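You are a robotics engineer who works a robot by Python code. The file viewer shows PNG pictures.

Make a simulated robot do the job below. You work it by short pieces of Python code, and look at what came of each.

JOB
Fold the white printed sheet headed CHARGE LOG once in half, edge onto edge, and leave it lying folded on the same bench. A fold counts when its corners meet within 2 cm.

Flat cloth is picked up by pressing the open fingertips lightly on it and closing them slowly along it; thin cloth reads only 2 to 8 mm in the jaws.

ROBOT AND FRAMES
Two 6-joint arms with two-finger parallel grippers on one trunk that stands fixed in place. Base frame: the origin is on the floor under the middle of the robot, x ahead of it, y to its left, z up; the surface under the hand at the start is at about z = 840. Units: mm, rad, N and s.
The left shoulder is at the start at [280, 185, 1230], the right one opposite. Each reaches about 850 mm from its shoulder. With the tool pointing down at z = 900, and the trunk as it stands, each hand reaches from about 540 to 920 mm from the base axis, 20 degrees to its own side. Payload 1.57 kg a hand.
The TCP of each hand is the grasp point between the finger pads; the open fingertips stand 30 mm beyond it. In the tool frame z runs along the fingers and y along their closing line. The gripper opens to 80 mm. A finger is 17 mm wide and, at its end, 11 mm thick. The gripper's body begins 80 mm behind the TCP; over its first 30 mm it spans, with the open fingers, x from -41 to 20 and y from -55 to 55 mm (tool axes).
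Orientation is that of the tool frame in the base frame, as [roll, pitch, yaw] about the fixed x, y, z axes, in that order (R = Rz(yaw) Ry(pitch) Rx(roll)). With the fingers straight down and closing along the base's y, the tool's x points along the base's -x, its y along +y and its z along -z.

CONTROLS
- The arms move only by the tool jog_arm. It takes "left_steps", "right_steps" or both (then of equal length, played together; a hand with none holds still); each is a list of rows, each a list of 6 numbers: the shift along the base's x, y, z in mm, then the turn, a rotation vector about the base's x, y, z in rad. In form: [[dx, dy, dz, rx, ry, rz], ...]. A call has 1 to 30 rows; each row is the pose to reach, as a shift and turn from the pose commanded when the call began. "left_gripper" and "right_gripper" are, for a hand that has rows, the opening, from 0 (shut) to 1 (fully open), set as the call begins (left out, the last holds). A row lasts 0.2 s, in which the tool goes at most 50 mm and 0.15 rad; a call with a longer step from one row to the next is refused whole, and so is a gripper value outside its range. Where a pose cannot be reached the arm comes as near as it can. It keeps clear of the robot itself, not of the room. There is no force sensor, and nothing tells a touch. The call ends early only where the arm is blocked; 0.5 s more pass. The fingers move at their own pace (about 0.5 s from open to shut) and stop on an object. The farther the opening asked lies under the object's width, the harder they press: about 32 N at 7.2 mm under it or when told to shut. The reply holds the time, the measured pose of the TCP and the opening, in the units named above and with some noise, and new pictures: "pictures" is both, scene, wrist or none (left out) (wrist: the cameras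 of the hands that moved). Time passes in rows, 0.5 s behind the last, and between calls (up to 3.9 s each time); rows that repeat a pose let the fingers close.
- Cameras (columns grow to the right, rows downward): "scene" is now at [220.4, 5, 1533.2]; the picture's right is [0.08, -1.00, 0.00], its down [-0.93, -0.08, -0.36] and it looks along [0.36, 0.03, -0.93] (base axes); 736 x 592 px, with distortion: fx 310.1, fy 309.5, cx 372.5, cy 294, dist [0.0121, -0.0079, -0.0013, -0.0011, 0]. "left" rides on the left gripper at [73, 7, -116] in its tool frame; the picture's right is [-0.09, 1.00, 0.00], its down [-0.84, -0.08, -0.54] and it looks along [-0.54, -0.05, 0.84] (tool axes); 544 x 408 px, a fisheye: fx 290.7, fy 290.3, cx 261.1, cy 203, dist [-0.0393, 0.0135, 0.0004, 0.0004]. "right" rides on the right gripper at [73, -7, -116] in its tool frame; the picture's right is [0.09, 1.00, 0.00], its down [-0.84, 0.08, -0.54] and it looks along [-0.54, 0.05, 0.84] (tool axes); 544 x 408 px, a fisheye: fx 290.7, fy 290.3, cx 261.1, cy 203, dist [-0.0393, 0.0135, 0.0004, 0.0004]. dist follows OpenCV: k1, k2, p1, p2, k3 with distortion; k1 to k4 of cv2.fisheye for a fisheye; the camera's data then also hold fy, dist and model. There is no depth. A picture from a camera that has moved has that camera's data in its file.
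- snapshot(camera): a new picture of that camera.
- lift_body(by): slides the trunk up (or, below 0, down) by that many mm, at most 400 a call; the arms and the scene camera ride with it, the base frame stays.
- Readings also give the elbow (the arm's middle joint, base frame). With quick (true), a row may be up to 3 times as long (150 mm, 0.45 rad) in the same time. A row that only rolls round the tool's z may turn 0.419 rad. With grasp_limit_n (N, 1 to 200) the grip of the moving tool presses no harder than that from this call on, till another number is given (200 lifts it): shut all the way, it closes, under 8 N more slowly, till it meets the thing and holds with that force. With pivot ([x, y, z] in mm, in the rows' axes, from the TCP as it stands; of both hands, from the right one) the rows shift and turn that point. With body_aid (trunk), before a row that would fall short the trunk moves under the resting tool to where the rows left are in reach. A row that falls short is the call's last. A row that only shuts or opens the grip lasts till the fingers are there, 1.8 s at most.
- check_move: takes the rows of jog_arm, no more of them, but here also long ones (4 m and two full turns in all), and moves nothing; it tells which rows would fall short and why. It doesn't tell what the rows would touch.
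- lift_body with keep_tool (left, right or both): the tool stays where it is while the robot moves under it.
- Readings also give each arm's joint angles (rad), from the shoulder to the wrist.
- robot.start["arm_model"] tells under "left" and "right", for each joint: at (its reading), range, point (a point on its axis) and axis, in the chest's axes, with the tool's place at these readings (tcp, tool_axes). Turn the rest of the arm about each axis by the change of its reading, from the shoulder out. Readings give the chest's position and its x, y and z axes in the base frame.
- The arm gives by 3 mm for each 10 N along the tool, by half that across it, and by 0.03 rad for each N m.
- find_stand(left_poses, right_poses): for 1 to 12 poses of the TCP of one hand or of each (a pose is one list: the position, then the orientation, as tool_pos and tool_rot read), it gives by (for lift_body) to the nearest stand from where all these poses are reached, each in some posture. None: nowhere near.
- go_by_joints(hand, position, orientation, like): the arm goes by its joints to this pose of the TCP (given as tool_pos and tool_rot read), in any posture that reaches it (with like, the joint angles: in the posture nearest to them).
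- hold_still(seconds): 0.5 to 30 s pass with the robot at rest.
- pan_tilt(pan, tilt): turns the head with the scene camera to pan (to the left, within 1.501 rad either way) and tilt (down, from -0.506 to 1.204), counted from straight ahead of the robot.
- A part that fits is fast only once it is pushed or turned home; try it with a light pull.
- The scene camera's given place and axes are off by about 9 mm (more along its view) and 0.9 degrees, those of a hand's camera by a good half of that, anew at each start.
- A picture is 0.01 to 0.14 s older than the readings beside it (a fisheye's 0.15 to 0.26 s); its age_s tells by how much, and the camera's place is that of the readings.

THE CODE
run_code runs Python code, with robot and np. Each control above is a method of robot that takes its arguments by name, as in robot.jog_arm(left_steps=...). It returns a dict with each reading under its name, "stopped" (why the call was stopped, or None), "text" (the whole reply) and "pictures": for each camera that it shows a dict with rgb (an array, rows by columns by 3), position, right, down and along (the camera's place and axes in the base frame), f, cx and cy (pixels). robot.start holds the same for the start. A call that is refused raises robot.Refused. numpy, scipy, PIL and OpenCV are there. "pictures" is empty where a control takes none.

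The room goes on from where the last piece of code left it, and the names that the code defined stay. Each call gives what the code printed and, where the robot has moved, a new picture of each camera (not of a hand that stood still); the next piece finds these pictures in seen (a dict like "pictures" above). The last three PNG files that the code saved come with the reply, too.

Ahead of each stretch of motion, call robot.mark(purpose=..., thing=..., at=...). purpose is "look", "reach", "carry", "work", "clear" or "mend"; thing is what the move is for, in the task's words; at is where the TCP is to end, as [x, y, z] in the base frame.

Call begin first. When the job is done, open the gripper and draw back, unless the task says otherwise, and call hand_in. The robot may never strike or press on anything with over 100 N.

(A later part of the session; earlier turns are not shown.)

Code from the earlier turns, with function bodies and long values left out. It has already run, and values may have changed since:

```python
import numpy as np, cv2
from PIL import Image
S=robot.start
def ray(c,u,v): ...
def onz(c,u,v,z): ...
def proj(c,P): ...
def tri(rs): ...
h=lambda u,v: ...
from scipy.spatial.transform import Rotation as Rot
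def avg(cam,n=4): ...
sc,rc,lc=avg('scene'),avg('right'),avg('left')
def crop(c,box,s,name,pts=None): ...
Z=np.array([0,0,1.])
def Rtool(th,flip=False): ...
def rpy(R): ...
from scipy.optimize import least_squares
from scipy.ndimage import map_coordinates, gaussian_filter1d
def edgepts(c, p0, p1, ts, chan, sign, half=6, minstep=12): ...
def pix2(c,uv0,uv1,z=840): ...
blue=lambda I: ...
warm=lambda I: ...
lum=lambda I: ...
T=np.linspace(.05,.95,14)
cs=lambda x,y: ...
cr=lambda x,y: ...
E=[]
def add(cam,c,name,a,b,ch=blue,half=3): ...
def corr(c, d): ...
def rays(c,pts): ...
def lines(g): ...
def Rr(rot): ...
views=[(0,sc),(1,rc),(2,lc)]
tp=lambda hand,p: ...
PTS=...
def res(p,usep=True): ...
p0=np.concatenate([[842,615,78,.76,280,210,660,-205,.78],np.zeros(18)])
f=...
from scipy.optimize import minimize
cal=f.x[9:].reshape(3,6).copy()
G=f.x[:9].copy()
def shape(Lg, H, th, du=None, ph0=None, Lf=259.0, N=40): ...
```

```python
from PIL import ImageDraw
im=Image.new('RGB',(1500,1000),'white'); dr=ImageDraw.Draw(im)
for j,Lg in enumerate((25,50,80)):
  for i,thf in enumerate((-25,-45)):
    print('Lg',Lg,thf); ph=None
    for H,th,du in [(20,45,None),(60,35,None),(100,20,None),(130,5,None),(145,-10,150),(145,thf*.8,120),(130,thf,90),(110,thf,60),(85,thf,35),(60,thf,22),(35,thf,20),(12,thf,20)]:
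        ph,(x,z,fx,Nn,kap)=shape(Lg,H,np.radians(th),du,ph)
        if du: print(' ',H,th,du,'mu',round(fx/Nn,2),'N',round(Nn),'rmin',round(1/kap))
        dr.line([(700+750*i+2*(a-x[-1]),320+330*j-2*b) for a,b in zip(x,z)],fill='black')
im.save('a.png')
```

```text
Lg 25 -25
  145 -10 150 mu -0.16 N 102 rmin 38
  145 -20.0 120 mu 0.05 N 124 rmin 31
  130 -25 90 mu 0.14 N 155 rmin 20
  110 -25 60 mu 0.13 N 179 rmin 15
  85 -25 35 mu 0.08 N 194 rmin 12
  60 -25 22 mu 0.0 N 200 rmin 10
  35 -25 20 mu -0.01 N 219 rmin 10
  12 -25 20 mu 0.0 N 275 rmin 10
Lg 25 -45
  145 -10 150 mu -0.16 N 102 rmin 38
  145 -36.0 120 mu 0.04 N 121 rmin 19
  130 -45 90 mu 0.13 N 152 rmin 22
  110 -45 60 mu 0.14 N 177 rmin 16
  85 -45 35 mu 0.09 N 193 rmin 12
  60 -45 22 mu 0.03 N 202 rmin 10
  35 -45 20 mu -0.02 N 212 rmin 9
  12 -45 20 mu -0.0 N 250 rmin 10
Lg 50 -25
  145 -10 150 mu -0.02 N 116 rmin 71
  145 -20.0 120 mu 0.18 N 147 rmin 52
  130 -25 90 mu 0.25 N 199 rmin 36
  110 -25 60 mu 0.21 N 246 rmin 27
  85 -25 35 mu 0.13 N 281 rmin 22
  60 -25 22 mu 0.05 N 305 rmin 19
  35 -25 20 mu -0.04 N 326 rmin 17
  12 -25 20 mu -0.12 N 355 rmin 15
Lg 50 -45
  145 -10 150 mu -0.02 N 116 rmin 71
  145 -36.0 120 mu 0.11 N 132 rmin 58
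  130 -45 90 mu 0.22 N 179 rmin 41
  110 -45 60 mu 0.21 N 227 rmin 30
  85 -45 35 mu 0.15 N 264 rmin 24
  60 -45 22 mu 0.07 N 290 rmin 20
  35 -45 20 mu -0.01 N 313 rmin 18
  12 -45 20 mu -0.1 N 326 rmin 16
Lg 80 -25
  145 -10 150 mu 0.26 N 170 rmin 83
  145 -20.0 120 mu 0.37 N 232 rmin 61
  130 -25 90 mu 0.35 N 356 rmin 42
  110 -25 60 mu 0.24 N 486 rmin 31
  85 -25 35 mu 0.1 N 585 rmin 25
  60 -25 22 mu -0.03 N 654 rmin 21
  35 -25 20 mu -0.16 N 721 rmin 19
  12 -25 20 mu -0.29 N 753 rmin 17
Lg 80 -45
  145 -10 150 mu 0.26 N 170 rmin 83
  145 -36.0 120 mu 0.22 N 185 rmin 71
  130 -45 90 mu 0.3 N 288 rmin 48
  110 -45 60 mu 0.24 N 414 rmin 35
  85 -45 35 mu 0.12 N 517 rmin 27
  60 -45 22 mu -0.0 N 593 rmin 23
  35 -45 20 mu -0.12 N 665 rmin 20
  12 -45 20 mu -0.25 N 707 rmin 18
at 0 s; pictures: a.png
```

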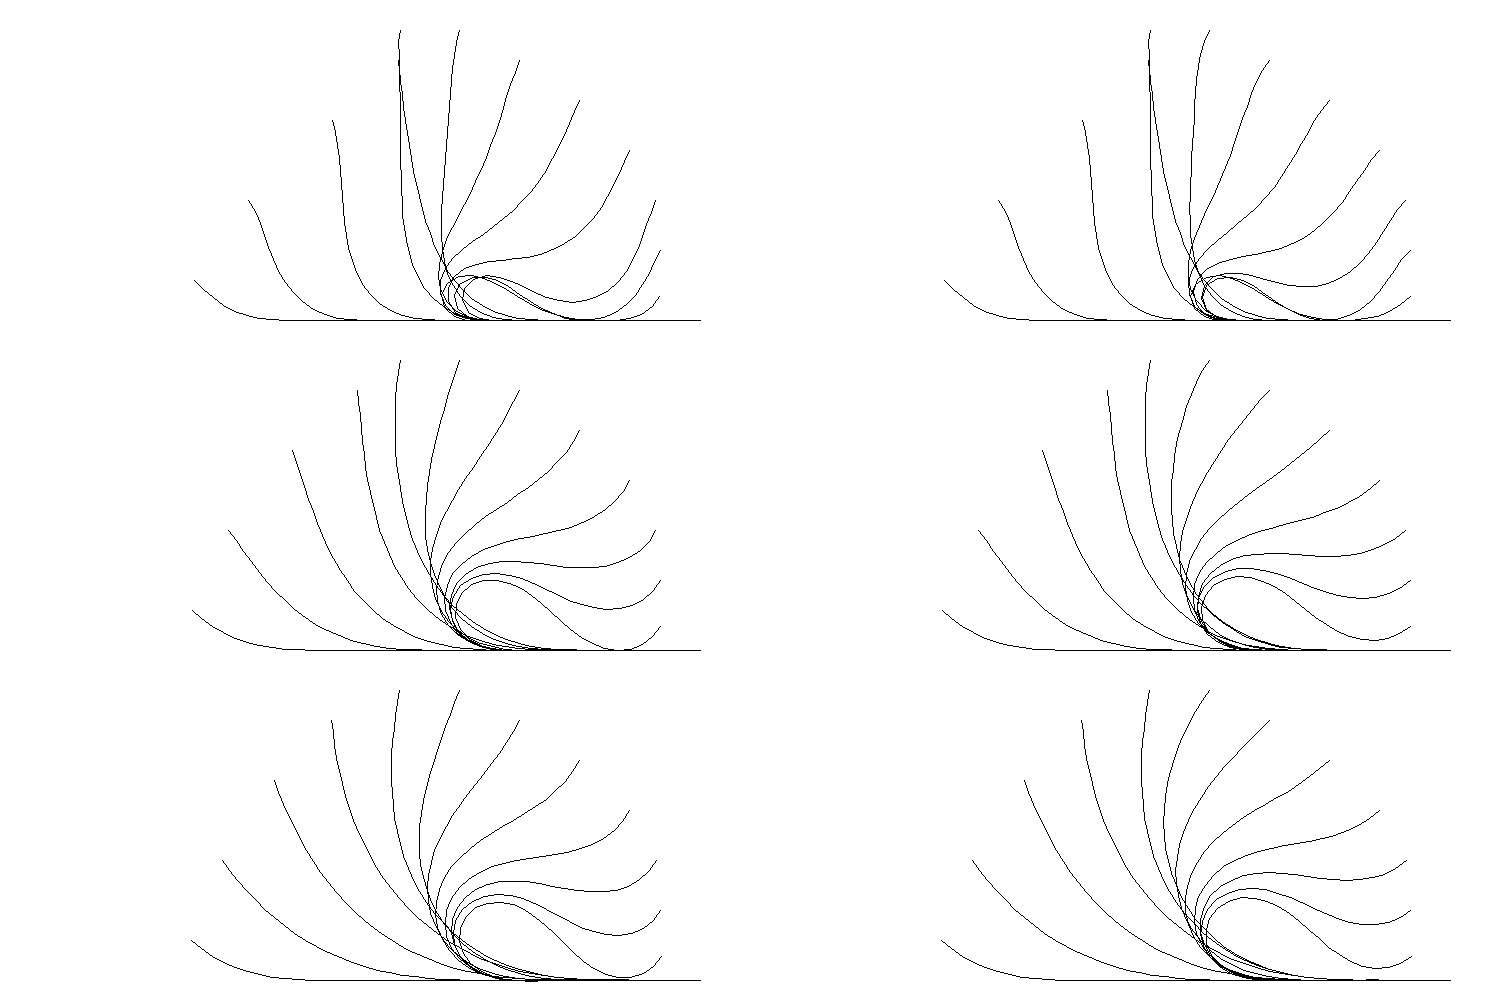

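```python
ZT=841.2
ph=G[3]; U=np.array([np.cos(ph),np.sin(ph),0]); W=np.array([-U[1],U[0],0])
HM=np.array([G[1],G[2],ZT])-U*139.7   # head edge middle
def SP(u,w,z): return HM+U*u+W*w+Z*z
cmd={'right':(np.array(S['right_tool_pos'],float),Rr([np.pi,0,np.pi])),'left':(np.array(S['left_tool_pos'],float),Rr([np.pi,0,np.pi]))}
def pose_tip(P,thdeg,yoff=0.,flip=False):
    R=Rtool(np.radians(thdeg),flip); return (np.array(P)-R@np.array([0,yoff,30.]),R)
def interp(a,b,n,ease=False):
    out=[]; rv=Rot.from_matrix(b[1]@a[1].T).as_rotvec()
    for i in range(1,n+1):
        t=i/n
        if ease: t=t*t*(3-2*t)
        out.append((a[0]+(b[0]-a[0])*t,Rot.from_rotvec(rv*t).as_matrix()@a[1]))
    return out
def rows(hand,ps):
    p,R=cmd[hand]; return [[float(x) for x in np.r_[q-p,Rot.from_matrix(Q@R.T).as_rotvec()]] for q,Q in ps]
for s in (0,50,90):
  for thf in (40,50):
    ps=[pose_tip(SP(33,0,25),25,40),pose_tip(SP(33,0,0),25,40)]+[pose_tip(SP(33-57*t,-s*t,0),25+(thf-25)*t,40) for t in (.33,.66,1)]
    ps+=[pose_tip(SP(-26,-s,8),thf),pose_tip(SP(-26,-s,60),35),pose_tip(SP(-15,-s,130),0),pose_tip(SP(30,-s,145),-30)]
    r=robot.check_move(right_steps=rows('right',ps)); print(s,thf,r['text'],'\n')
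```

```text
0 40 right hand would fall short: row 1, 2, 3, 4, 5, 6, 7, 8, 9 (row 1: the arm can't take that pose from this posture; short by 134.0 mm and 0.559 rad; another posture of the arm reaches the last pose; with body_aid the robot looks for a place from which the rows are in reach) 

0 50 right hand would fall short: row 1, 2, 3, 4, 5, 6, 7, 8, 9 (row 1: the arm can't take that pose from this posture; short by 134.0 mm and 0.559 rad; another posture of the arm reaches the last pose; with body_aid the robot looks for a place from which the rows are in reach) 

50 40 right hand would fall short: row 1, 2, 3, 4, 5, 6, 7, 8, 9 (row 1: the arm can't take that pose from this posture; short by 134.0 mm and 0.559 rad; another posture of the arm reaches the last pose; with body_aid the robot looks for a place from which the rows are in reach) 

50 50 right hand would fall short: row 1, 2, 3, 4, 5, 6, 7, 8, 9 (row 1: the arm can't take that pose from this posture; short by 134.0 mm and 0.559 rad; another posture of the arm reaches the last pose; with body_aid the robot looks for a place from which the rows are in reach) 

90 40 right hand would fall short: row 1, 2, 3, 4, 5, 6, 7, 8, 9 (row 1: the arm can't take that pose from this posture; short by 134.0 mm and 0.559 rad; another posture of the arm reaches the last pose; with body_aid the robot looks for a place from which the rows are in reach) 

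90 50 right hand would fall short: row 1, 2, 3, 4, 5, 6, 7, 8, 9 (row 1: the arm can't take that pose from this posture; short by 134.0 mm and 0.559 rad; another posture of the arm reaches the last pose; with body_aid the robot looks for a place from which the rows are in reach)
at 0 s; pictures: scene
```

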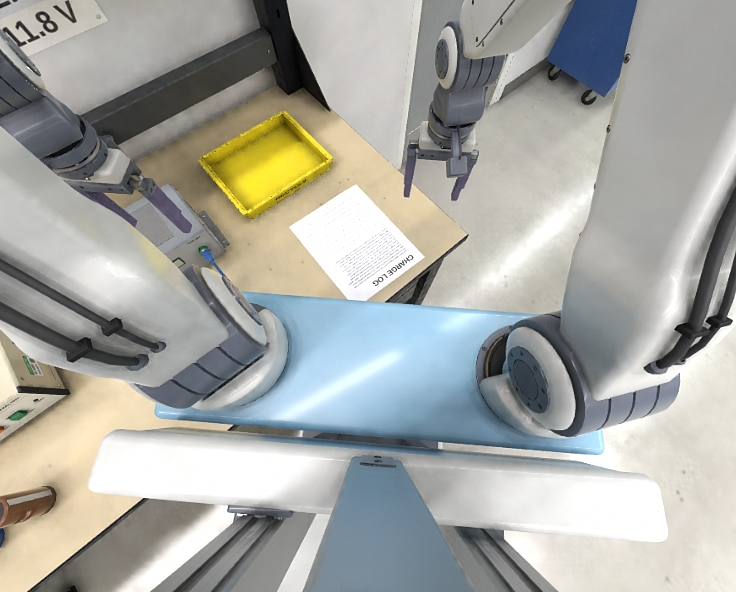

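```python
AM=S['arm_model']; CH0=np.array([280.6,0.3,1229.6])
def fk(hand,q,ch=CH0,full=False):
    m=AM[hand]; R=np.eye(3); t=np.zeros(3); pts=[]
    for i in range(7):
        p=np.array(m['point'][i]); a=np.array(m['axis'][i]); pts.append(R@p+t+ch)
        if i==2: continue
        Ri=Rot.from_rotvec(a/np.linalg.norm(a)*(q[i]-m['at'][i])).as_matrix()
        t=t+R@(p-Ri@p); R=R@Ri
    P=R@np.array(m['tcp'])+t+ch; Q=R@np.array(m['tool_axes']).T
    return (P,Q,pts) if full else (P,Q)
IDX=[0,1,3,4,5,6]
def ik(hand,pose,q0,ch=CH0,bound=True):
    rg=np.array(AM[hand]['range'])[IDX]
    def r(x):
        q=np.zeros(7); q[IDX]=x; P,Q=fk(hand,q,ch)
        return np.r_[(P-pose[0])/200,Rot.from_matrix(Q@pose[1].T).as_rotvec()]
    x0=np.clip(np.array(q0)[IDX],rg[:,0]+1e-3,rg[:,1]-1e-3)
    s=least_squares(r,x0,bounds=(rg[:,0],rg[:,1]) if bound else (-np.inf,np.inf)); q=np.zeros(7); q[IDX]=s.x
    return q,np.linalg.norm(s.fun)*200
np.set_printoptions(precision=2,suppress=True,linewidth=160)
def plan(s,thf,flip=False,the=-35):
    ps=[pose_tip(SP(33,0,25),25,40,flip),pose_tip(SP(33,0,0),25,40,flip)]+[pose_tip(SP(33-57*t,-s*t,0),25+(thf-25)*t,40,flip) for t in (.33,.66,1)]
    ps+=[pose_tip(SP(u,-s,z),th,0,flip) for u,z,th in [(-28,8,thf),(-28,35,38),(-28,60,30),(-25,100,15),(-15,130,0),(5,145,-12),(30,145,-25),(60,145,the),(90,130,the),(120,110,the),(145,85,the),(158,60,the),(160,12,the)]]
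    return ps
for dz,s in ((0,0),(100,0),(0,90),(100,60)):
    print('dz',dz,'s',s); q=np.array([-.5,1,0,2.3,0.5,-.7,0])
    for p in plan(s,45):
        q,e=ik('right',p,q,CH0+Z*dz); pts=fk('right',q,CH0+Z*dz,True)[2]; print(q[IDX],round(e,1),'wrist',pts[5].round(),'elb',pts[3].round())
```

```text
dz 0 s 0
[-0.54  1.11  2.57 -0.12 -0.93  1.45] 12.4 wrist [ 446.  -86. 1076.] elb [ 546.  -26. 1346.]
[-0.55  1.21  2.56 -0.1  -1.05  1.43] 0.0 wrist [ 433.  -92. 1055.] elb [ 554.  -19. 1313.]
[-0.47  1.38  2.57 -0.16 -1.33  1.37] 10.3 wrist [ 409. -120. 1030.] elb [ 574.  -36. 1257.]
[-0.34  1.58  2.57 -0.26 -1.64  1.23] 11.3 wrist [ 376. -151. 1005.] elb [ 590.  -75. 1191.]
[-0.14  1.74  2.57 -0.43 -1.83  1.  ] 1.4 wrist [ 344. -176.  992.] elb [ 595. -139. 1139.]
[-0.2   1.64  2.57 -0.44 -1.8   1.07] 25.4 wrist [ 366. -168.  999.] elb [ 600. -121. 1171.]
[-0.15  1.39  2.57 -0.49 -1.4   1.16] 56.6 wrist [ 421. -164. 1028.] elb [ 607. -136. 1253.]
[-0.4   0.92  2.57 -0.35 -0.68  1.51] 62.4 wrist [ 481.  -99. 1114.] elb [ 541.  -73. 1401.]
[-0.56  0.6   2.57 -0.29 -0.18  1.67] 30.6 wrist [ 486.  -55. 1189.] elb [ 462.  -70. 1481.]
[-0.62  0.48  2.47  0.    0.19  1.44] 0.0 wrist [ 503.  -27. 1226.] elb [ 429.  -79. 1505.]
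[-0.64  0.55  2.2  -0.04  0.6   1.5 ] 0.0 wrist [ 557.   23. 1236.] elb [ 442.  -63. 1491.]
[-0.66  0.73  1.87 -0.04  0.97  1.52] 0.0 wrist [ 615.   77. 1217.] elb [ 474.  -33. 1450.]
[-0.68  0.92  1.54 -0.04  1.29  1.52] 0.0 wrist [ 665.  124. 1195.] elb [ 501.   -8. 1400.]
[-0.68  1.03  1.37 -0.04  1.36  1.52] 0.0 wrist [ 687.  144. 1180.] elb [ 513.    4. 1370.]
[-0.68  1.15  1.16 -0.04  1.44  1.52] 0.0 wrist [ 709.  165. 1160.] elb [ 524.   14. 1331.]
[-0.69  1.29  0.93 -0.04  1.52  1.52] 0.0 wrist [ 728.  182. 1135.] elb [ 533.   22. 1285.]
[-0.69  1.42  0.75 -0.03  1.58  1.52] 0.0 wrist [ 737.  191. 1110.] elb [ 536.   25. 1245.]
[-0.69  1.59  0.54 -0.03  1.62  1.52] 0.0 wrist [ 739.  192. 1062.] elb [ 534.   24. 1188.]
dz 100 s 0
[-0.55  1.46  2.35 -0.1  -1.1   1.43] 0.0 wrist [ 433.  -92. 1080.] elb [ 563.  -13. 1331.]
[-0.55  1.53  2.27 -0.1  -1.09  1.43] 0.0 wrist [ 433.  -92. 1055.] elb [ 562.  -14. 1307.]
[-0.48  1.66  2.29 -0.14 -1.35  1.37] 0.0 wrist [ 402. -121. 1037.] elb [ 567.  -35. 1264.]
[-0.37  1.8   2.27 -0.23 -1.56  1.27] 0.0 wrist [ 373. -149. 1017.] elb [ 570.  -71. 1219.]
[-0.15  1.94  2.21 -0.41 -1.69  1.07] 0.0 wrist [ 344. -175.  993.] elb [ 570. -140. 1177.]
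[-0.31  1.81  2.33 -0.31 -1.73  1.2 ] 0.0 wrist [ 362. -159. 1029.] elb [ 576.  -89. 1217.]
[-0.4   1.64  2.47 -0.21 -1.59  1.29] 0.0 wrist [ 379. -143. 1077.] elb [ 580.  -57. 1273.]
[-0.48  1.43  2.56 -0.14 -1.36  1.36] 0.0 wrist [ 401. -123. 1122.] elb [ 574.  -33. 1341.]
[-0.57  1.05  2.57 -0.07 -0.73  1.45] 2.3 wrist [ 450.  -77. 1187.] elb [ 536.  -23. 1462.]
[-0.62  0.85  2.4  -0.   -0.11  1.44] 0.0 wrist [ 503.  -27. 1226.] elb [ 501.  -28. 1520.]
[-0.64  0.85  2.15 -0.06  0.35  1.53] 0.0 wrist [ 557.   23. 1236.] elb [ 497.  -22. 1519.]
[-0.66  0.99  1.81 -0.05  0.78  1.53] 0.0 wrist [ 615.   77. 1217.] elb [ 512.   -3. 1480.]
[-0.68  1.16  1.45 -0.05  1.14  1.53] 0.0 wrist [ 665.  124. 1195.] elb [ 527.   13. 1429.]
[-0.68  1.26  1.25 -0.04  1.24  1.53] 0.0 wrist [ 687.  144. 1180.] elb [ 532.   19. 1396.]
[-0.68  1.4   1.   -0.04  1.35  1.53] 0.0 wrist [ 709.  165. 1160.] elb [ 536.   24. 1351.]
[-0.69  1.59  0.65 -0.04  1.51  1.52] 0.0 wrist [ 728.  182. 1135.] elb [ 534.   23. 1289.]
[-0.69  1.82  0.23 -0.04  1.69  1.52] 4.4 wrist [ 733.  187. 1113.] elb [ 520.   12. 1215.]
[-0.69  1.88  0.23 -0.04  1.57  1.52] 17.8 wrist [ 721.  177. 1075.] elb [ 514.    7. 1195.]
dz 0 s 90
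[-0.54  1.11  2.57 -0.12 -0.93  1.45] 12.4 wrist [ 446.  -86. 1076.] elb [ 546.  -26. 1346.]
[-0.55  1.21  2.56 -0.1  -1.05  1.43] 0.0 wrist [ 433.  -92. 1055.] elb [ 554.  -19. 1313.]
[-0.28  1.35  2.57 -0.26 -1.28  1.24] 4.0 wrist [ 426. -143. 1035.] elb [ 596.  -94. 1268.]
[ 0.06  1.45  2.55 -0.47 -1.38  0.98] 0.0 wrist [ 413. -192. 1017.] elb [ 610. -203. 1234.]
[ 0.42  1.51  2.47 -0.74 -1.3   0.78] 0.0 wrist [ 405. -241.  993.] elb [ 582. -320. 1214.]
[ 0.27  1.37  2.56 -0.67 -1.33  0.9 ] 0.0 wrist [ 423. -224. 1029.] elb [ 598. -273. 1261.]
[ 0.2   1.16  2.57 -0.66 -1.07  1.07] 20.2 wrist [ 460. -221. 1065.] elb [ 590. -248. 1327.]
[ 0.06  0.91  2.57 -0.63 -0.73  1.3 ] 27.9 wrist [ 499. -198. 1116.] elb [ 562. -201. 1403.]
[-0.17  0.6   2.57 -0.58 -0.26  1.57] 7.5 wrist [ 520. -143. 1188.] elb [ 493. -148. 1480.]
[-0.31  0.51  2.38  0.    0.25  1.13] 0.0 wrist [ 565.  -93. 1226.] elb [ 462. -126. 1499.]
[-0.4   0.58  2.12 -0.12  0.64  1.32] 0.0 wrist [ 618.  -43. 1236.] elb [ 475. -103. 1484.]
[-0.46  0.77  1.8  -0.14  1.    1.38] 0.0 wrist [ 677.   11. 1217.] elb [ 507.  -72. 1442.]
[-0.5   0.96  1.46 -0.15  1.32  1.4 ] 0.0 wrist [ 727.   58. 1195.] elb [ 534.  -47. 1390.]
[-0.51  1.06  1.28 -0.14  1.39  1.4 ] 0.0 wrist [ 749.   78. 1180.] elb [ 546.  -36. 1359.]
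[-0.52  1.19  1.06 -0.13  1.48  1.4 ] 0.0 wrist [ 771.   99. 1160.] elb [ 556.  -25. 1318.]
[-0.53  1.35  0.81 -0.12  1.58  1.39] 0.0 wrist [ 789.  116. 1135.] elb [ 563.  -18. 1267.]
[-0.54  1.5   0.57 -0.12  1.67  1.38] 0.0 wrist [ 798.  125. 1110.] elb [ 564.  -15. 1218.]
[-0.54  1.73  0.23 -0.12  1.77  1.37] 2.8 wrist [ 797.  124. 1064.] elb [ 554.  -21. 1142.]
dz 100 s 60
[-0.55  1.46  2.35 -0.1  -1.1   1.43] 0.0 wrist [ 433.  -92. 1080.] elb [ 563.  -13. 1331.]
[-0.55  1.53  2.27 -0.1  -1.09  1.43] 0.0 wrist [ 433.  -92. 1055.] elb [ 562.  -14. 1307.]
[-0.35  1.65  2.28 -0.21 -1.31  1.28] 0.0 wrist [ 415. -136. 1037.] elb [ 586.  -74. 1268.]
[-0.06  1.76  2.24 -0.41 -1.42  1.06] 0.0 wrist [ 399. -178. 1017.] elb [ 596. -166. 1234.]
[ 0.32  1.83  2.17 -0.68 -1.37  0.83] 0.0 wrist [ 385. -219.  993.] elb [ 573. -281. 1210.]
[ 0.14  1.72  2.28 -0.59 -1.44  0.94] 0.0 wrist [ 403. -202. 1029.] elb [ 597. -231. 1247.]
[ 0.01  1.55  2.42 -0.45 -1.36  1.03] 0.0 wrist [ 420. -187. 1077.] elb [ 610. -189. 1301.]
[-0.11  1.36  2.51 -0.33 -1.18  1.13] 0.0 wrist [ 441. -166. 1122.] elb [ 607. -148. 1363.]
[-0.29  1.03  2.52 -0.19 -0.65  1.28] 0.0 wrist [ 489. -123. 1187.] elb [ 568.  -99. 1469.]
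[-0.41  0.85  2.35  0.   -0.06  1.23] 0.0 wrist [ 544.  -71. 1226.] elb [ 529.  -77. 1519.]
[-0.48  0.86  2.11 -0.15  0.38  1.45] 0.0 wrist [ 598.  -21. 1236.] elb [ 523.  -60. 1517.]
[-0.53  1.    1.77 -0.13  0.8   1.46] 0.0 wrist [ 656.   33. 1217.] elb [ 537.  -36. 1476.]
[-0.56  1.18  1.41 -0.12  1.16  1.46] 0.0 wrist [ 706.   80. 1195.] elb [ 550.  -17. 1423.]
[-0.57  1.28  1.2  -0.11  1.26  1.45] 0.0 wrist [ 728.  100. 1180.] elb [ 555.  -10. 1389.]
[-0.58  1.42  0.94 -0.1   1.38  1.45] 0.0 wrist [ 750.  121. 1160.] elb [ 557.   -5. 1342.]
[-0.58  1.64  0.54 -0.09  1.57  1.44] 0.0 wrist [ 769.  138. 1135.] elb [ 552.   -5. 1272.]
[-0.59  1.81  0.23 -0.09  1.67  1.43] 8.6 wrist [ 768.  140. 1116.] elb [ 539.  -12. 1217.]
[-0.59  1.88  0.23 -0.09  1.56  1.43] 21.9 wrist [ 755.  132. 1078.] elb [ 532.  -17. 1196.]
at 0 s; pictures: none, as the robot has not moved
```

```python
FL=True
hover=pose_tip(SP(33,0,22),25,-40,FL)
robot.mark(purpose="reach",thing="white printed sheet headed CHARGE LOG",at=[float(x) for x in hover[0]])
r=robot.lift_body(by=110,keep_tool='both'); print(r['text'])
last=r
CH=np.array(r['chest position'],float)
q0=np.array(r['right_joint angles']); q1,e=ik('right',hover,[-.55,1.46,0,2.35,-.1,-1.1,-1.7],CH); print(q0,q1,e)
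def jpath(hand,q0,q1,n,ch):
    out=[]
    for i in range(1,n+1):
        t=i/n; t=.5*t+.5*t*t*(3-2*t); out.append(fk(hand,q0+(q1-q0)*t,ch))
    return out
ps=jpath('right',q0,q1,20,CH)
for p in ps: print(p[0],p[1][:,2])
ps[-1]=hover
print(robot.check_move(right_steps=rows('right',ps))['text'])
```

```text
time: 2.1
left_tool_pos: [480.4, 376.1, 1111.4]
left_tool_rot: [-3.141, -0.002, 3.141]
left_opening: 80.3
left_joint angles: [0.764, 0.475, 0.0, 2.459, 0.0, 0.208, -0.764]
left_elbow: [411.8, 311.6, 1612.2]
right_tool_pos: [622.4, -74.9, 1056.6]
right_tool_rot: [3.141, -0.003, 3.141]
right_opening: 80.1
right_joint angles: [-0.311, 0.752, 0.0, 2.128, 0.0, 0.264, 0.311]
right_elbow: [517.7, -111.6, 1552.7]
trunk travel left (down, up): [-935.0, 55.0]
chest position: [280.5, 0.3, 1337.4]
chest axes: [[1.0, 0.0, -0.0001], [0.0, 1.0, -0.0001], [0.0001, 0.0001, 1.0]]
head pan, tilt: [0.084, 1.201]
[-0.31  0.75  0.    2.13  0.    0.26  0.31] [-0.54  1.49  0.    2.32 -0.1  -1.1  -1.71] 2.8379864667934917e-09
[ 622.01  -72.5  1047.87] [ 0.01  0.   -1.  ]
[ 620.9   -69.86 1038.  ] [ 0.02  0.01 -1.  ]
[ 619.21  -66.8  1026.72] [ 0.04  0.01 -1.  ]
[ 616.81  -63.42 1014.37] [ 0.06  0.02 -1.  ]
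[ 613.59  -59.81 1001.3 ] [ 0.08  0.03 -1.  ]
[609.48 -56.05 987.83] [ 0.1   0.04 -0.99]
[604.42 -52.25 974.29] [ 0.12  0.05 -0.99]
[598.41 -48.5  960.96] [ 0.14  0.07 -0.99]
[591.52 -44.89 948.12] [ 0.16  0.09 -0.98]
[583.81 -41.52 936.  ] [ 0.18  0.11 -0.98]
[575.43 -38.44 924.79] [ 0.2   0.13 -0.97]
[566.55 -35.72 914.63] [ 0.22  0.15 -0.96]
[557.35 -33.41 905.62] [ 0.24  0.17 -0.96]
[548.05 -31.51 897.8 ] [ 0.25  0.19 -0.95]
[538.88 -30.03 891.18] [ 0.27  0.21 -0.94]
[530.07 -28.94 885.71] [ 0.28  0.23 -0.93]
[521.84 -28.19 881.32] [ 0.29  0.25 -0.93]
[514.41 -27.74 877.89] [ 0.3   0.26 -0.92]
[507.98 -27.51 875.32] [ 0.3   0.28 -0.91]
[502.73 -27.44 873.48] [ 0.31  0.29 -0.91]
every row is in reach
at 2 s; pictures: scene
```

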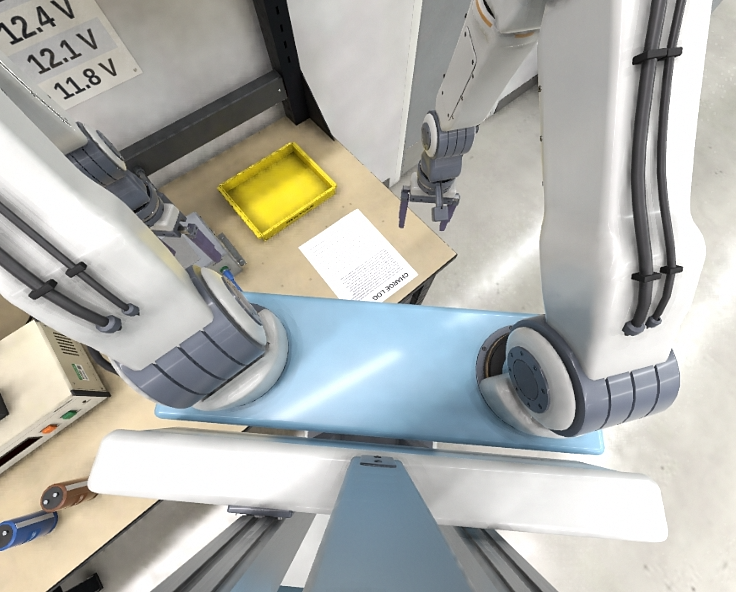

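```python
BU=np.array([np.cos(G[8]),np.sin(G[8]),0]); B0=np.array([G[6],G[7],ZT])
hover=pose_tip(SP(33,0,18),25,-40,FL)
q1,e=ik('right',(hover[0]+Z*70,hover[1]),q1,CH)
base=jpath('right',q0,q1,17,CH); base[-1]=(hover[0]+Z*70,hover[1]); base+= [base[-1]]*4
ps=[]
for i,(p,R) in enumerate(base):
    t=np.clip((i-10)/10,0,1); ps.append((p-Z*70*t*t*(3-2*t),R))
for p,R in ps:
    lo=[p+R@np.array([x,y,30]) for x in(-8.5,8.5) for y in (40,51)]
    print(p,'lower tip u max',round(max((l-B0)@BU for l in lo),1),'z min',round(min(l[2] for l in lo)-ZT,1))
rw=np.array(rows('right',ps)); print(np.abs(np.diff(rw,axis=0)).max(0))
Rs=[cmd['right'][1]]+[R for p,R in ps]; print(max(Rot.from_matrix(b@a.T).magnitude() for a,b in zip(Rs,Rs[1:])))
print(robot.check_move(right_steps=rows('right',ps))['text'])
```

```text
[ 620.6   -72.48 1048.16] lower tip u max 103.3 z min 176.9
[ 617.67  -69.75 1038.58] lower tip u max 100.0 z min 167.3
[ 613.79  -66.57 1027.78] lower tip u max 95.3 z min 156.2
[ 608.89  -63.03 1016.27] lower tip u max 89.1 z min 144.1
[ 602.93  -59.27 1004.55] lower tip u max 81.3 z min 131.5
[595.93 -55.37 993.06] lower tip u max 72.0 z min 118.8
[587.97 -51.47 982.22] lower tip u max 63.0 z min 106.4
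[579.19 -47.65 972.34] lower tip u max 53.6 z min 94.7
[569.76 -44.02 963.68] lower tip u max 43.8 z min 84.1
[559.94 -40.66 956.39] lower tip u max 34.0 z min 74.8
[549.98 -37.63 950.54] lower tip u max 24.6 z min 67.0
[540.17 -34.98 944.14] lower tip u max 15.8 z min 58.8
[530.79 -32.72 935.7 ] lower tip u max 8.1 z min 48.8
[522.12 -30.86 925.87] lower tip u max 1.4 z min 37.7
[514.4  -29.38 915.27] lower tip u max -4.1 z min 26.3
[507.87 -28.25 904.49] lower tip u max -8.4 z min 14.9
[502.73 -27.44 894.12] lower tip u max -11.7 z min 4.2
[502.73 -27.44 884.6 ] lower tip u max -11.7 z min -5.3
[502.73 -27.44 876.76] lower tip u max -11.7 z min -13.2
[502.73 -27.44 871.44] lower tip u max -11.7 z min -18.5
[502.73 -27.44 869.48] lower tip u max -11.7 z min -20.5
[ 9.96  3.91 11.73  0.03  0.04  0.17]
0.17376500052243313
every row is in reach
at 2 s; pictures: scene
```

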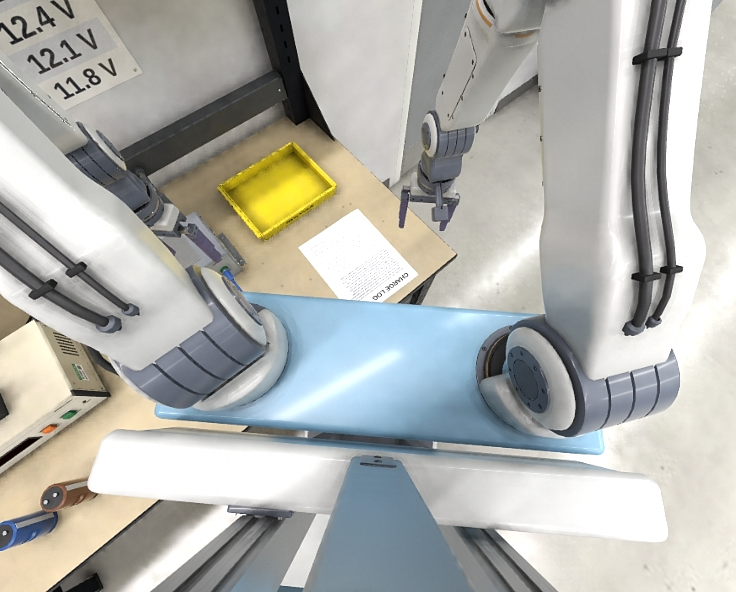

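```python
def go(hand,ps,grip=None,pics='none',**kw):
    global last
    a={hand+'_steps':rows(hand,ps)}
    if grip is not None: a[hand+'_gripper']=grip
    if pics!='none': a['pictures']=pics
    r=robot.jog_arm(**a,**kw); last=r
    p=np.array(r[hand+'_tool_pos']); R=Rr(r[hand+'_tool_rot'])
    print('stopped',r['stopped'],'t',r['time'],'pos',p,'err',p-ps[-1][0],'roterr',Rot.from_matrix(R@ps[-1][1].T).as_rotvec()*1000,'open',r[hand+'_opening'],'q',np.array(r[hand+'_joint angles']))
    if r['stopped'] or np.linalg.norm(p-ps[-1][0])>6: print(r['text'])
    cmd[hand]=ps[-1]; return r
base=jpath('right',q0,q1,21,CH); base[-1]=(hover[0]+Z*70,hover[1]); base+= [base[-1]]*3
ps=[]
for i,(p,R) in enumerate(base):
    t=np.clip((i-14)/9,0,1); ps.append((p-Z*70*t*t*(3-2*t),R))
print([(round(max((p+R@np.array([x,40,30])-B0)@BU for x in(-8.5,8.5))),round((p+R@np.array([0,51,30]))[2]-ZT)) for p,R in ps[-9:]])
r=go('right',ps)
rc1=avg('right'); lc1=avg('left'); sc1=avg('scene')
crop(rc1,(0,0,544,408),2,'a.png'); crop(lc1,(0,0,300,320),3,'b.png')
```

```text
[(8, 55), (3, 45), (-2, 34), (-6, 22), (-9, 9), (-12, -2), (-12, -12), (-12, -18), (-12, -20)]
stopped None t 7.3 pos [500.9 -27.9 870.5] err [-1.83 -0.46  1.02] roterr [-4.12 -1.44 -5.55] open 80.1 q [-0.56  1.5   0.    2.3  -0.09 -1.1  -1.71]
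at 7 s; pictures: scene, right, a.png, b.png
```

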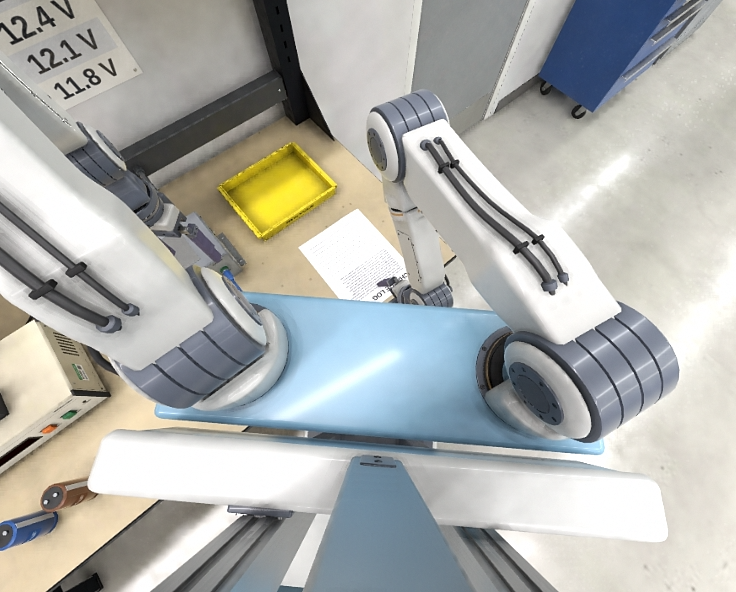

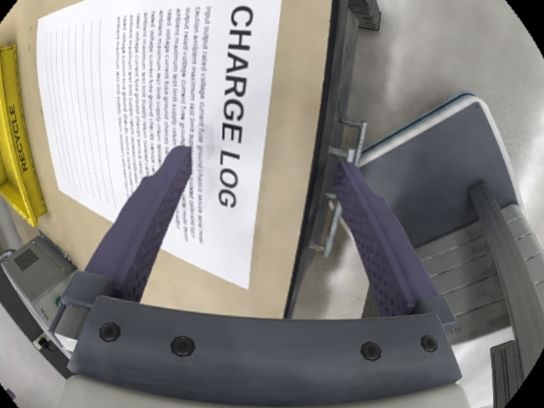

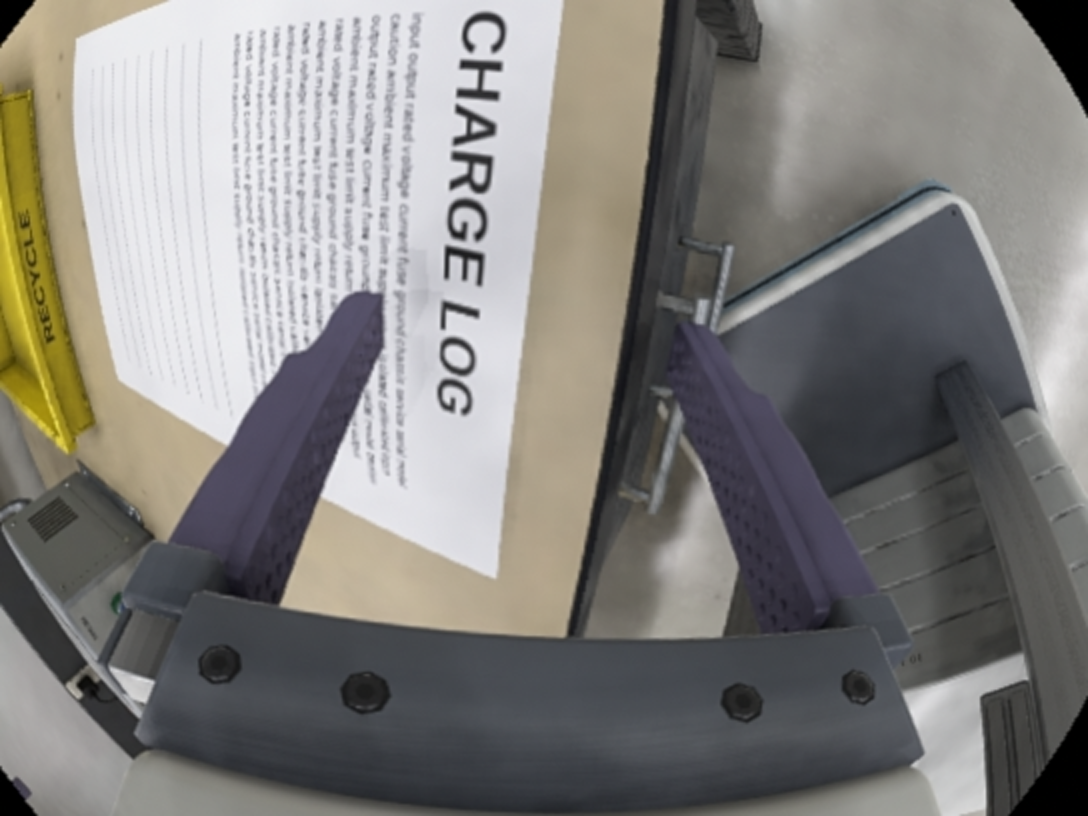

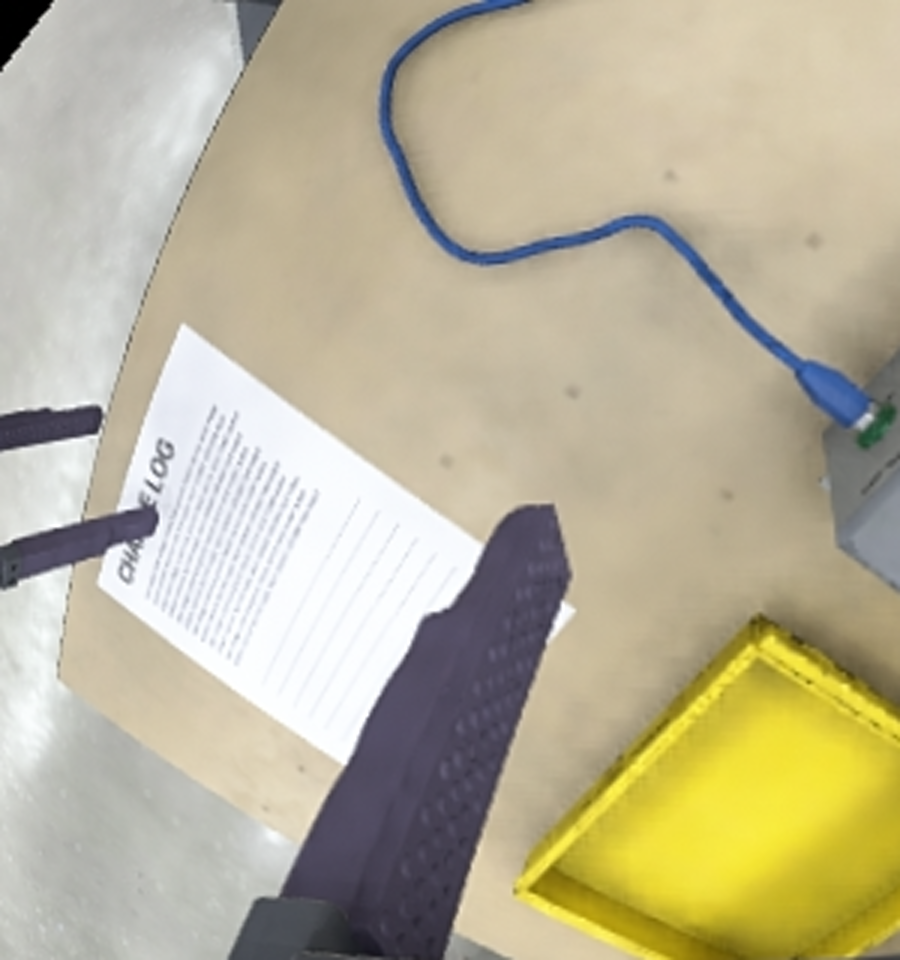

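```python
views=[(0,sc),(1,rc),(2,lc),(1,rc1),(0,sc1)]
E=[e for e in E if e[0]<3]
def add2(v,c,m,name,a,b,ch=blue,half=3):
    cc=corr(c,cal[m]); p=edgepts(cc,onz(cc,*a,ZT),onz(cc,*b,ZT),T,ch,0,half,5); E.append((v,name,p))
add2(3,rc1,1,'head',h(562,6),h(496,577)); add2(3,rc1,1,'left',h(496,577),h(326,499)); add2(3,rc1,1,'left',h(222,441),h(119,379))
add2(3,rc1,1,'far',h(119,379),h(77,39)); add2(3,rc1,1,'right',h(77,39),h(175,6)); add2(3,rc1,1,'bfront',h(663,8),h(568,630),lum)
add2(4,sc1,0,'far',(299,247),(358,209)); add2(4,sc1,0,'left',(299,247),(338,297)); add2(4,sc1,0,'right',(358,209),(398,254))
def res2(p):
    return np.r_[res(p),(p[4]-279.4)/.5,(p[5]-215.9)/.5]
f=least_squares(res2,np.r_[G,cal.ravel()],x_scale='jac',loss='soft_l1'); cov=np.linalg.inv(f.jac.T@f.jac)
with np.printoptions(precision=3): print(f.cost,f.x[:9],np.sqrt(np.diag(cov))[:9],f.x[9:].reshape(3,6),sep='\n')
f2=least_squares(res,f.x,x_scale='jac',loss='soft_l1'); print(f2.x[:9])
cal=f.x[9:].reshape(3,6).copy(); G=f.x[:9].copy()
c=corr(rc1,cal[1]); BU=np.array([np.cos(G[8]),np.sin(G[8]),0]); BW=np.array([-BU[1],BU[0],0]); B0=np.array([G[6],G[7],G[0]])
bf=lambda P:np.array([(P-B0)@BU,(P-B0)@BW,P[2]-B0[2]])
print('cam',bf(c['position']))
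for nm,uv in [('h1 bar',(727,247)),('h1 root',(683,241)),('h2 bar',(703,305)),('h2 root',(662,300)),('h3 bar',(678,403)),('h3 root',(657,392)),('h3 end',(653,512)),('h3 root2',(620,492)),('top lower edge',(672,100))]:
    o,d=ray(c,*h(*uv)); print(nm,[bf(o+d*((uu-(o-B0)@BU)/(d@BU))).round() for uu in (-20,0,20,40)])
crop(rc1,(270,90,400,280),6,'a.png')
```

```text
25.07375565084932
[ 840.889  616.025   77.873    0.746  279.495  215.875  660.25  -204.475    0.782]
[1.325 0.503 0.383 0.004 0.374 0.316 0.894 0.563 0.004]
[[-3.24  -4.637 10.198 -0.019  0.008  0.006]
 [-3.211  2.763  2.079 -0.004  0.005 -0.005]
 [ 1.557  0.487  0.672 -0.002 -0.002  0.011]]
[ 840.9   616.06   77.93    0.75  279.63  215.94  660.27 -204.51    0.78]
cam [-30.4  169.43 138.19]
h1 bar [array([-20., 212., -46.]), array([  -0.,  295., -401.]), array([  20.,  377., -755.]), array([   40.,   459., -1110.])]
h1 root [array([-20., 188.,  61.]), array([ -0., 224., -87.]), array([  20.,  259., -235.]), array([  40.,  295., -383.])]
h2 bar [array([-20., 216.,   6.]), array([   0.,  304., -249.]), array([  20.,  393., -504.]), array([  40.,  482., -759.])]
h2 root [array([-20., 194.,  71.]), array([  0., 240., -58.]), array([  20.,  286., -188.]), array([  40.,  333., -317.])]
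h3 bar [array([-20., 238.,  15.]), array([   0.,  370., -221.]), array([  20.,  501., -457.]), array([  40.,  633., -693.])]
h3 root [array([-20., 213.,  58.]), array([  0., 297., -95.]), array([  20.,  381., -248.]), array([  40.,  465., -401.])]
h3 end [array([-20., 281.,   5.]), array([   0.,  497., -250.]), array([  20.,  712., -506.]), array([  40.,  927., -761.])]
h3 root2 [array([-20., 222.,  74.]), array([  0., 323., -49.]), array([  20.,  423., -173.]), array([  40.,  524., -296.])]
top lower edge [array([-20., 169.,  83.]), array([ -0., 169., -24.]), array([  20.,  168., -130.]), array([  40.,  167., -237.])]
at 7 s; pictures: a.png
```

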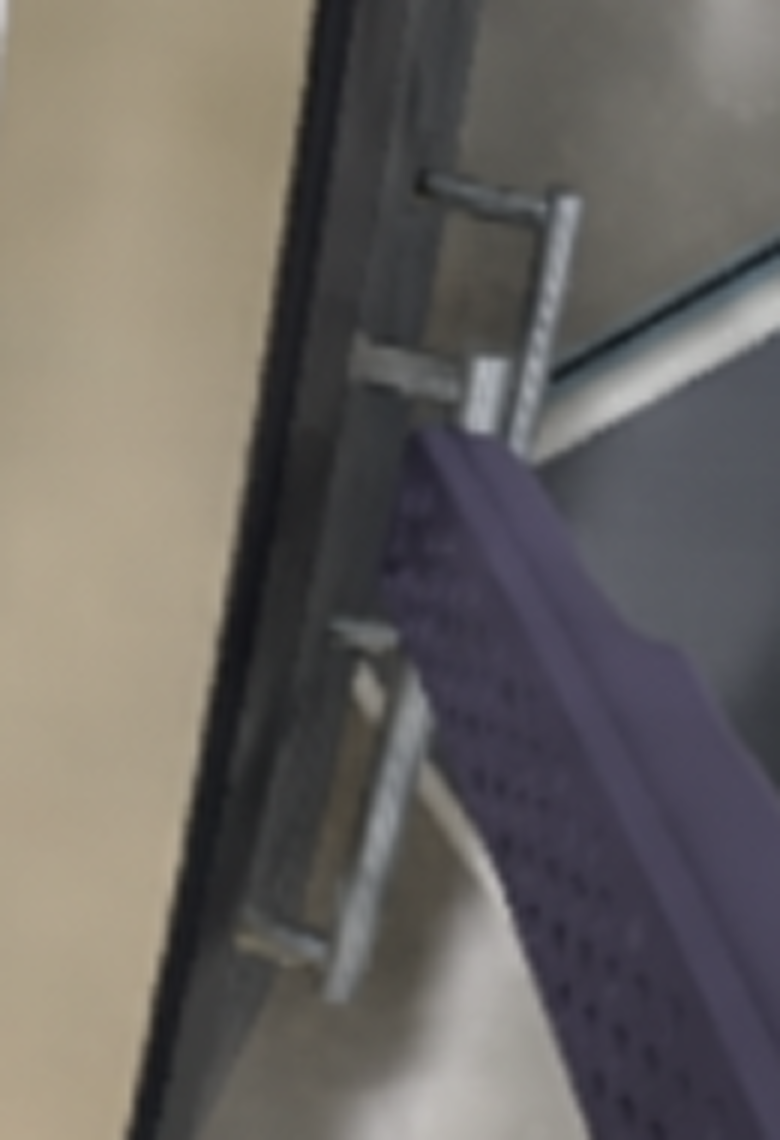

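```python
ZT=G[0]; ph=G[3]; U=np.array([np.cos(ph),np.sin(ph),0]); W=np.array([-U[1],U[0],0]); HM=np.array([G[1],G[2],ZT])-U*139.7
sf=lambda P:np.array([(P-HM)@U,(P-HM)@W,P[2]-ZT])
def meas(hand,n=3):
    rs=[robot.snapshot(camera=hand) for _ in range(n)]
    return np.mean([r[hand+'_tool_pos'] for r in rs],0),Rot.from_euler('xyz',[r[hand+'_tool_rot'] for r in rs]).mean().as_matrix()
r=robot.snapshot(camera='right'); print(r['text'])
print('edge of bench in sheet frame',-(HM-B0)@BU)
try:
    p,R=meas('right'); print(p-cmd['right'][0], sf(p+R@[0,-40,30]))
except Exception as e: print(e)
```

```text
taken
edge of bench in sheet frame -28.034091052136322
'right_tool_pos'
at 7 s; pictures: none, as the robot has not moved
```

```python
def camM(c):
    M=np.stack([c['right'],c['down'],c['along']],1); u_,_,vt=np.linalg.svd(M); return u_@vt
MNT={}
for hand in('left','right'):
    c=S['pictures'][hand]; R=Rr(S[hand+'_tool_rot']); MNT[hand]=(R.T@(c['position']-np.array(S[hand+'_tool_pos'])),R.T@camM(c)); print(MNT[hand][0])
def meas(hand,c=None):
    c=c or avg(hand,3); R=camM(c)@MNT[hand][1].T; return c['position']-R@MNT[hand][0],R
for i in range(3):
    p,R=meas('right',robot.snapshot(camera='right')['pictures']['right']); print(p,p-cmd['right'][0], sf(p+R@[0,-40,30]))
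print(last['text'])
```

```text
[  75.      7.69 -115.7 ]
[  74.01   -5.88 -113.83]
[501.27 -27.33 872.07] [-1.46  0.11  2.59] [32.94  0.51 20.85]
[501.27 -27.33 872.07] [-1.46  0.11  2.59] [32.94  0.51 20.85]
[501.27 -27.33 872.07] [-1.46  0.11  2.59] [32.94  0.51 20.85]
time: 7.3
left_tool_pos: [480.5, 376.2, 1111.5]
left_tool_rot: [-3.141, 0.0, 3.141]
left_opening: 80.3
left_joint angles: [0.764, 0.475, 0.0, 2.461, 0.0, 0.208, -0.764]
left_elbow: [411.8, 311.6, 1612.2]
right_tool_pos: [500.9, -27.9, 870.5]
right_tool_rot: [-2.707, -0.004, -0.827]
right_opening: 80.1
right_joint angles: [-0.555, 1.504, 0.0, 2.302, -0.087, -1.098, -1.707]
right_elbow: [561.1, -10.2, 1325.7]
right joints allow a turn about the tool's z of: [4.712, -1.222]
trunk travel left (down, up): [-935.0, 55.0]
chest position: [280.5, 0.3, 1337.2]
chest axes: [[1.0, 0.0, -0.0001], [0.0, 1.0, -0.0001], [0.0001, 0.0001, 1.0]]
head pan, tilt: [0.084, 1.201]
at 7 s; pictures: none, as the robot has not moved
```

```python
p,R=cmd['right']
ps=[(p-Z*d,R) for d in (8,15,19.5,22)]
robot.mark(purpose="reach",thing="white printed sheet headed CHARGE LOG",at=[float(x) for x in ps[-1][0]])
r=go('right',ps)
rc2=avg('right'); p,R=meas('right',rc2); print(p-cmd['right'][0], sf(p+R@[0,-40,30]))
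crop(rc2,(100,60,400,300),4,'a.png')
```

```text
stopped None t 8.4 pos [501.9 -26.9 850.9] err [-0.83  0.54  3.42] roterr [ 6.19 -9.62 -3.54] open 80.1 q [-0.55  1.57  0.    2.24 -0.09 -1.11 -1.71]
[0.22 1.16 5.21] [35.01  0.04  2.12]
at 8 s; pictures: scene, right, a.png
```

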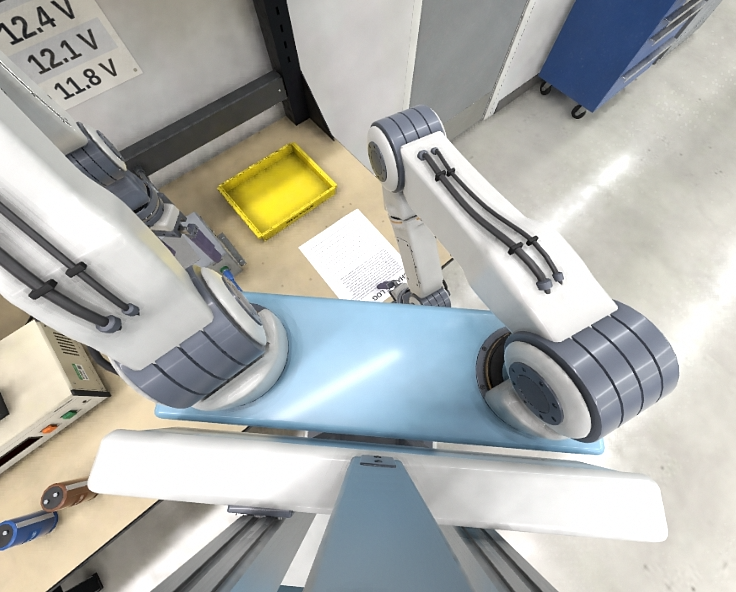

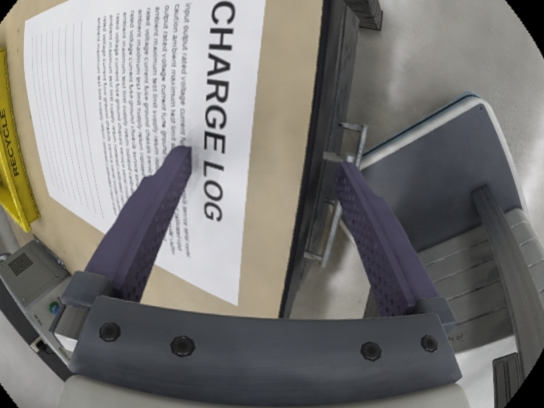

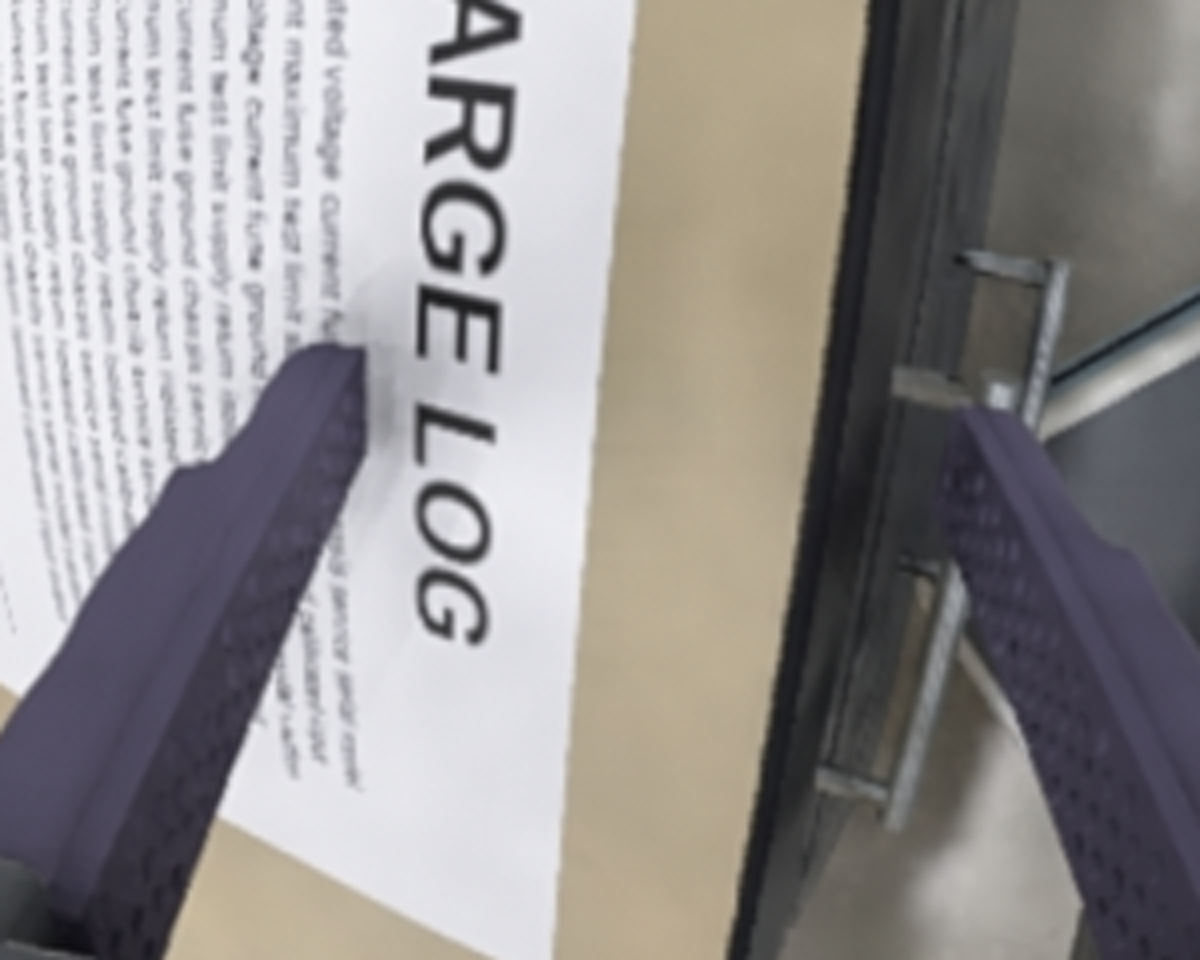

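```python
p,R=cmd['right']; t0=sf(p+R@[0,-40,30]); print(t0)
n=10; ps=[]
for i in range(1,n+1):
    t=i/n; s=.4*t+.6*t*t*(3-2*t)
    ps.append(pose_tip(SP(t0[0]+(-24.5-t0[0])*s,t0[1],t0[2]+min(1,t*4)*0.9),25+22*s,-40,FL))
print(robot.check_move(right_steps=rows('right',ps))['text'])
robot.mark(purpose="work",thing="white printed sheet headed CHARGE LOG: slide its edge over the bench edge",at=[float(x) for x in ps[-1][0]])
if 'every row' in robot.check_move(right_steps=rows('right',ps))['text']:
    r=go('right',ps)
    rc3=avg('right'); lc3=avg('left'); p,R=meas('right',rc3); print(p-cmd['right'][0], sf(p+R@[0,-40,30]))
    crop(rc3,(0,0,544,408),2,'a.png'); crop(lc3,(0,0,300,320),3,'b.png')
```

```text
[33.95 -0.33 -3.69]
every row is in reach
stopped None t 10.7 pos [459.4 -65.3 831.1] err [-0.05  1.85  1.79] roterr [  9.54 -13.35  -5.76] open 80.1 q [-0.12  2.    0.    2.14 -0.45 -1.72 -2.1 ]
[-0.56  1.35  4.97] [-24.15   0.66   2.97]
at 11 s; pictures: scene, right, a.png, b.png
```

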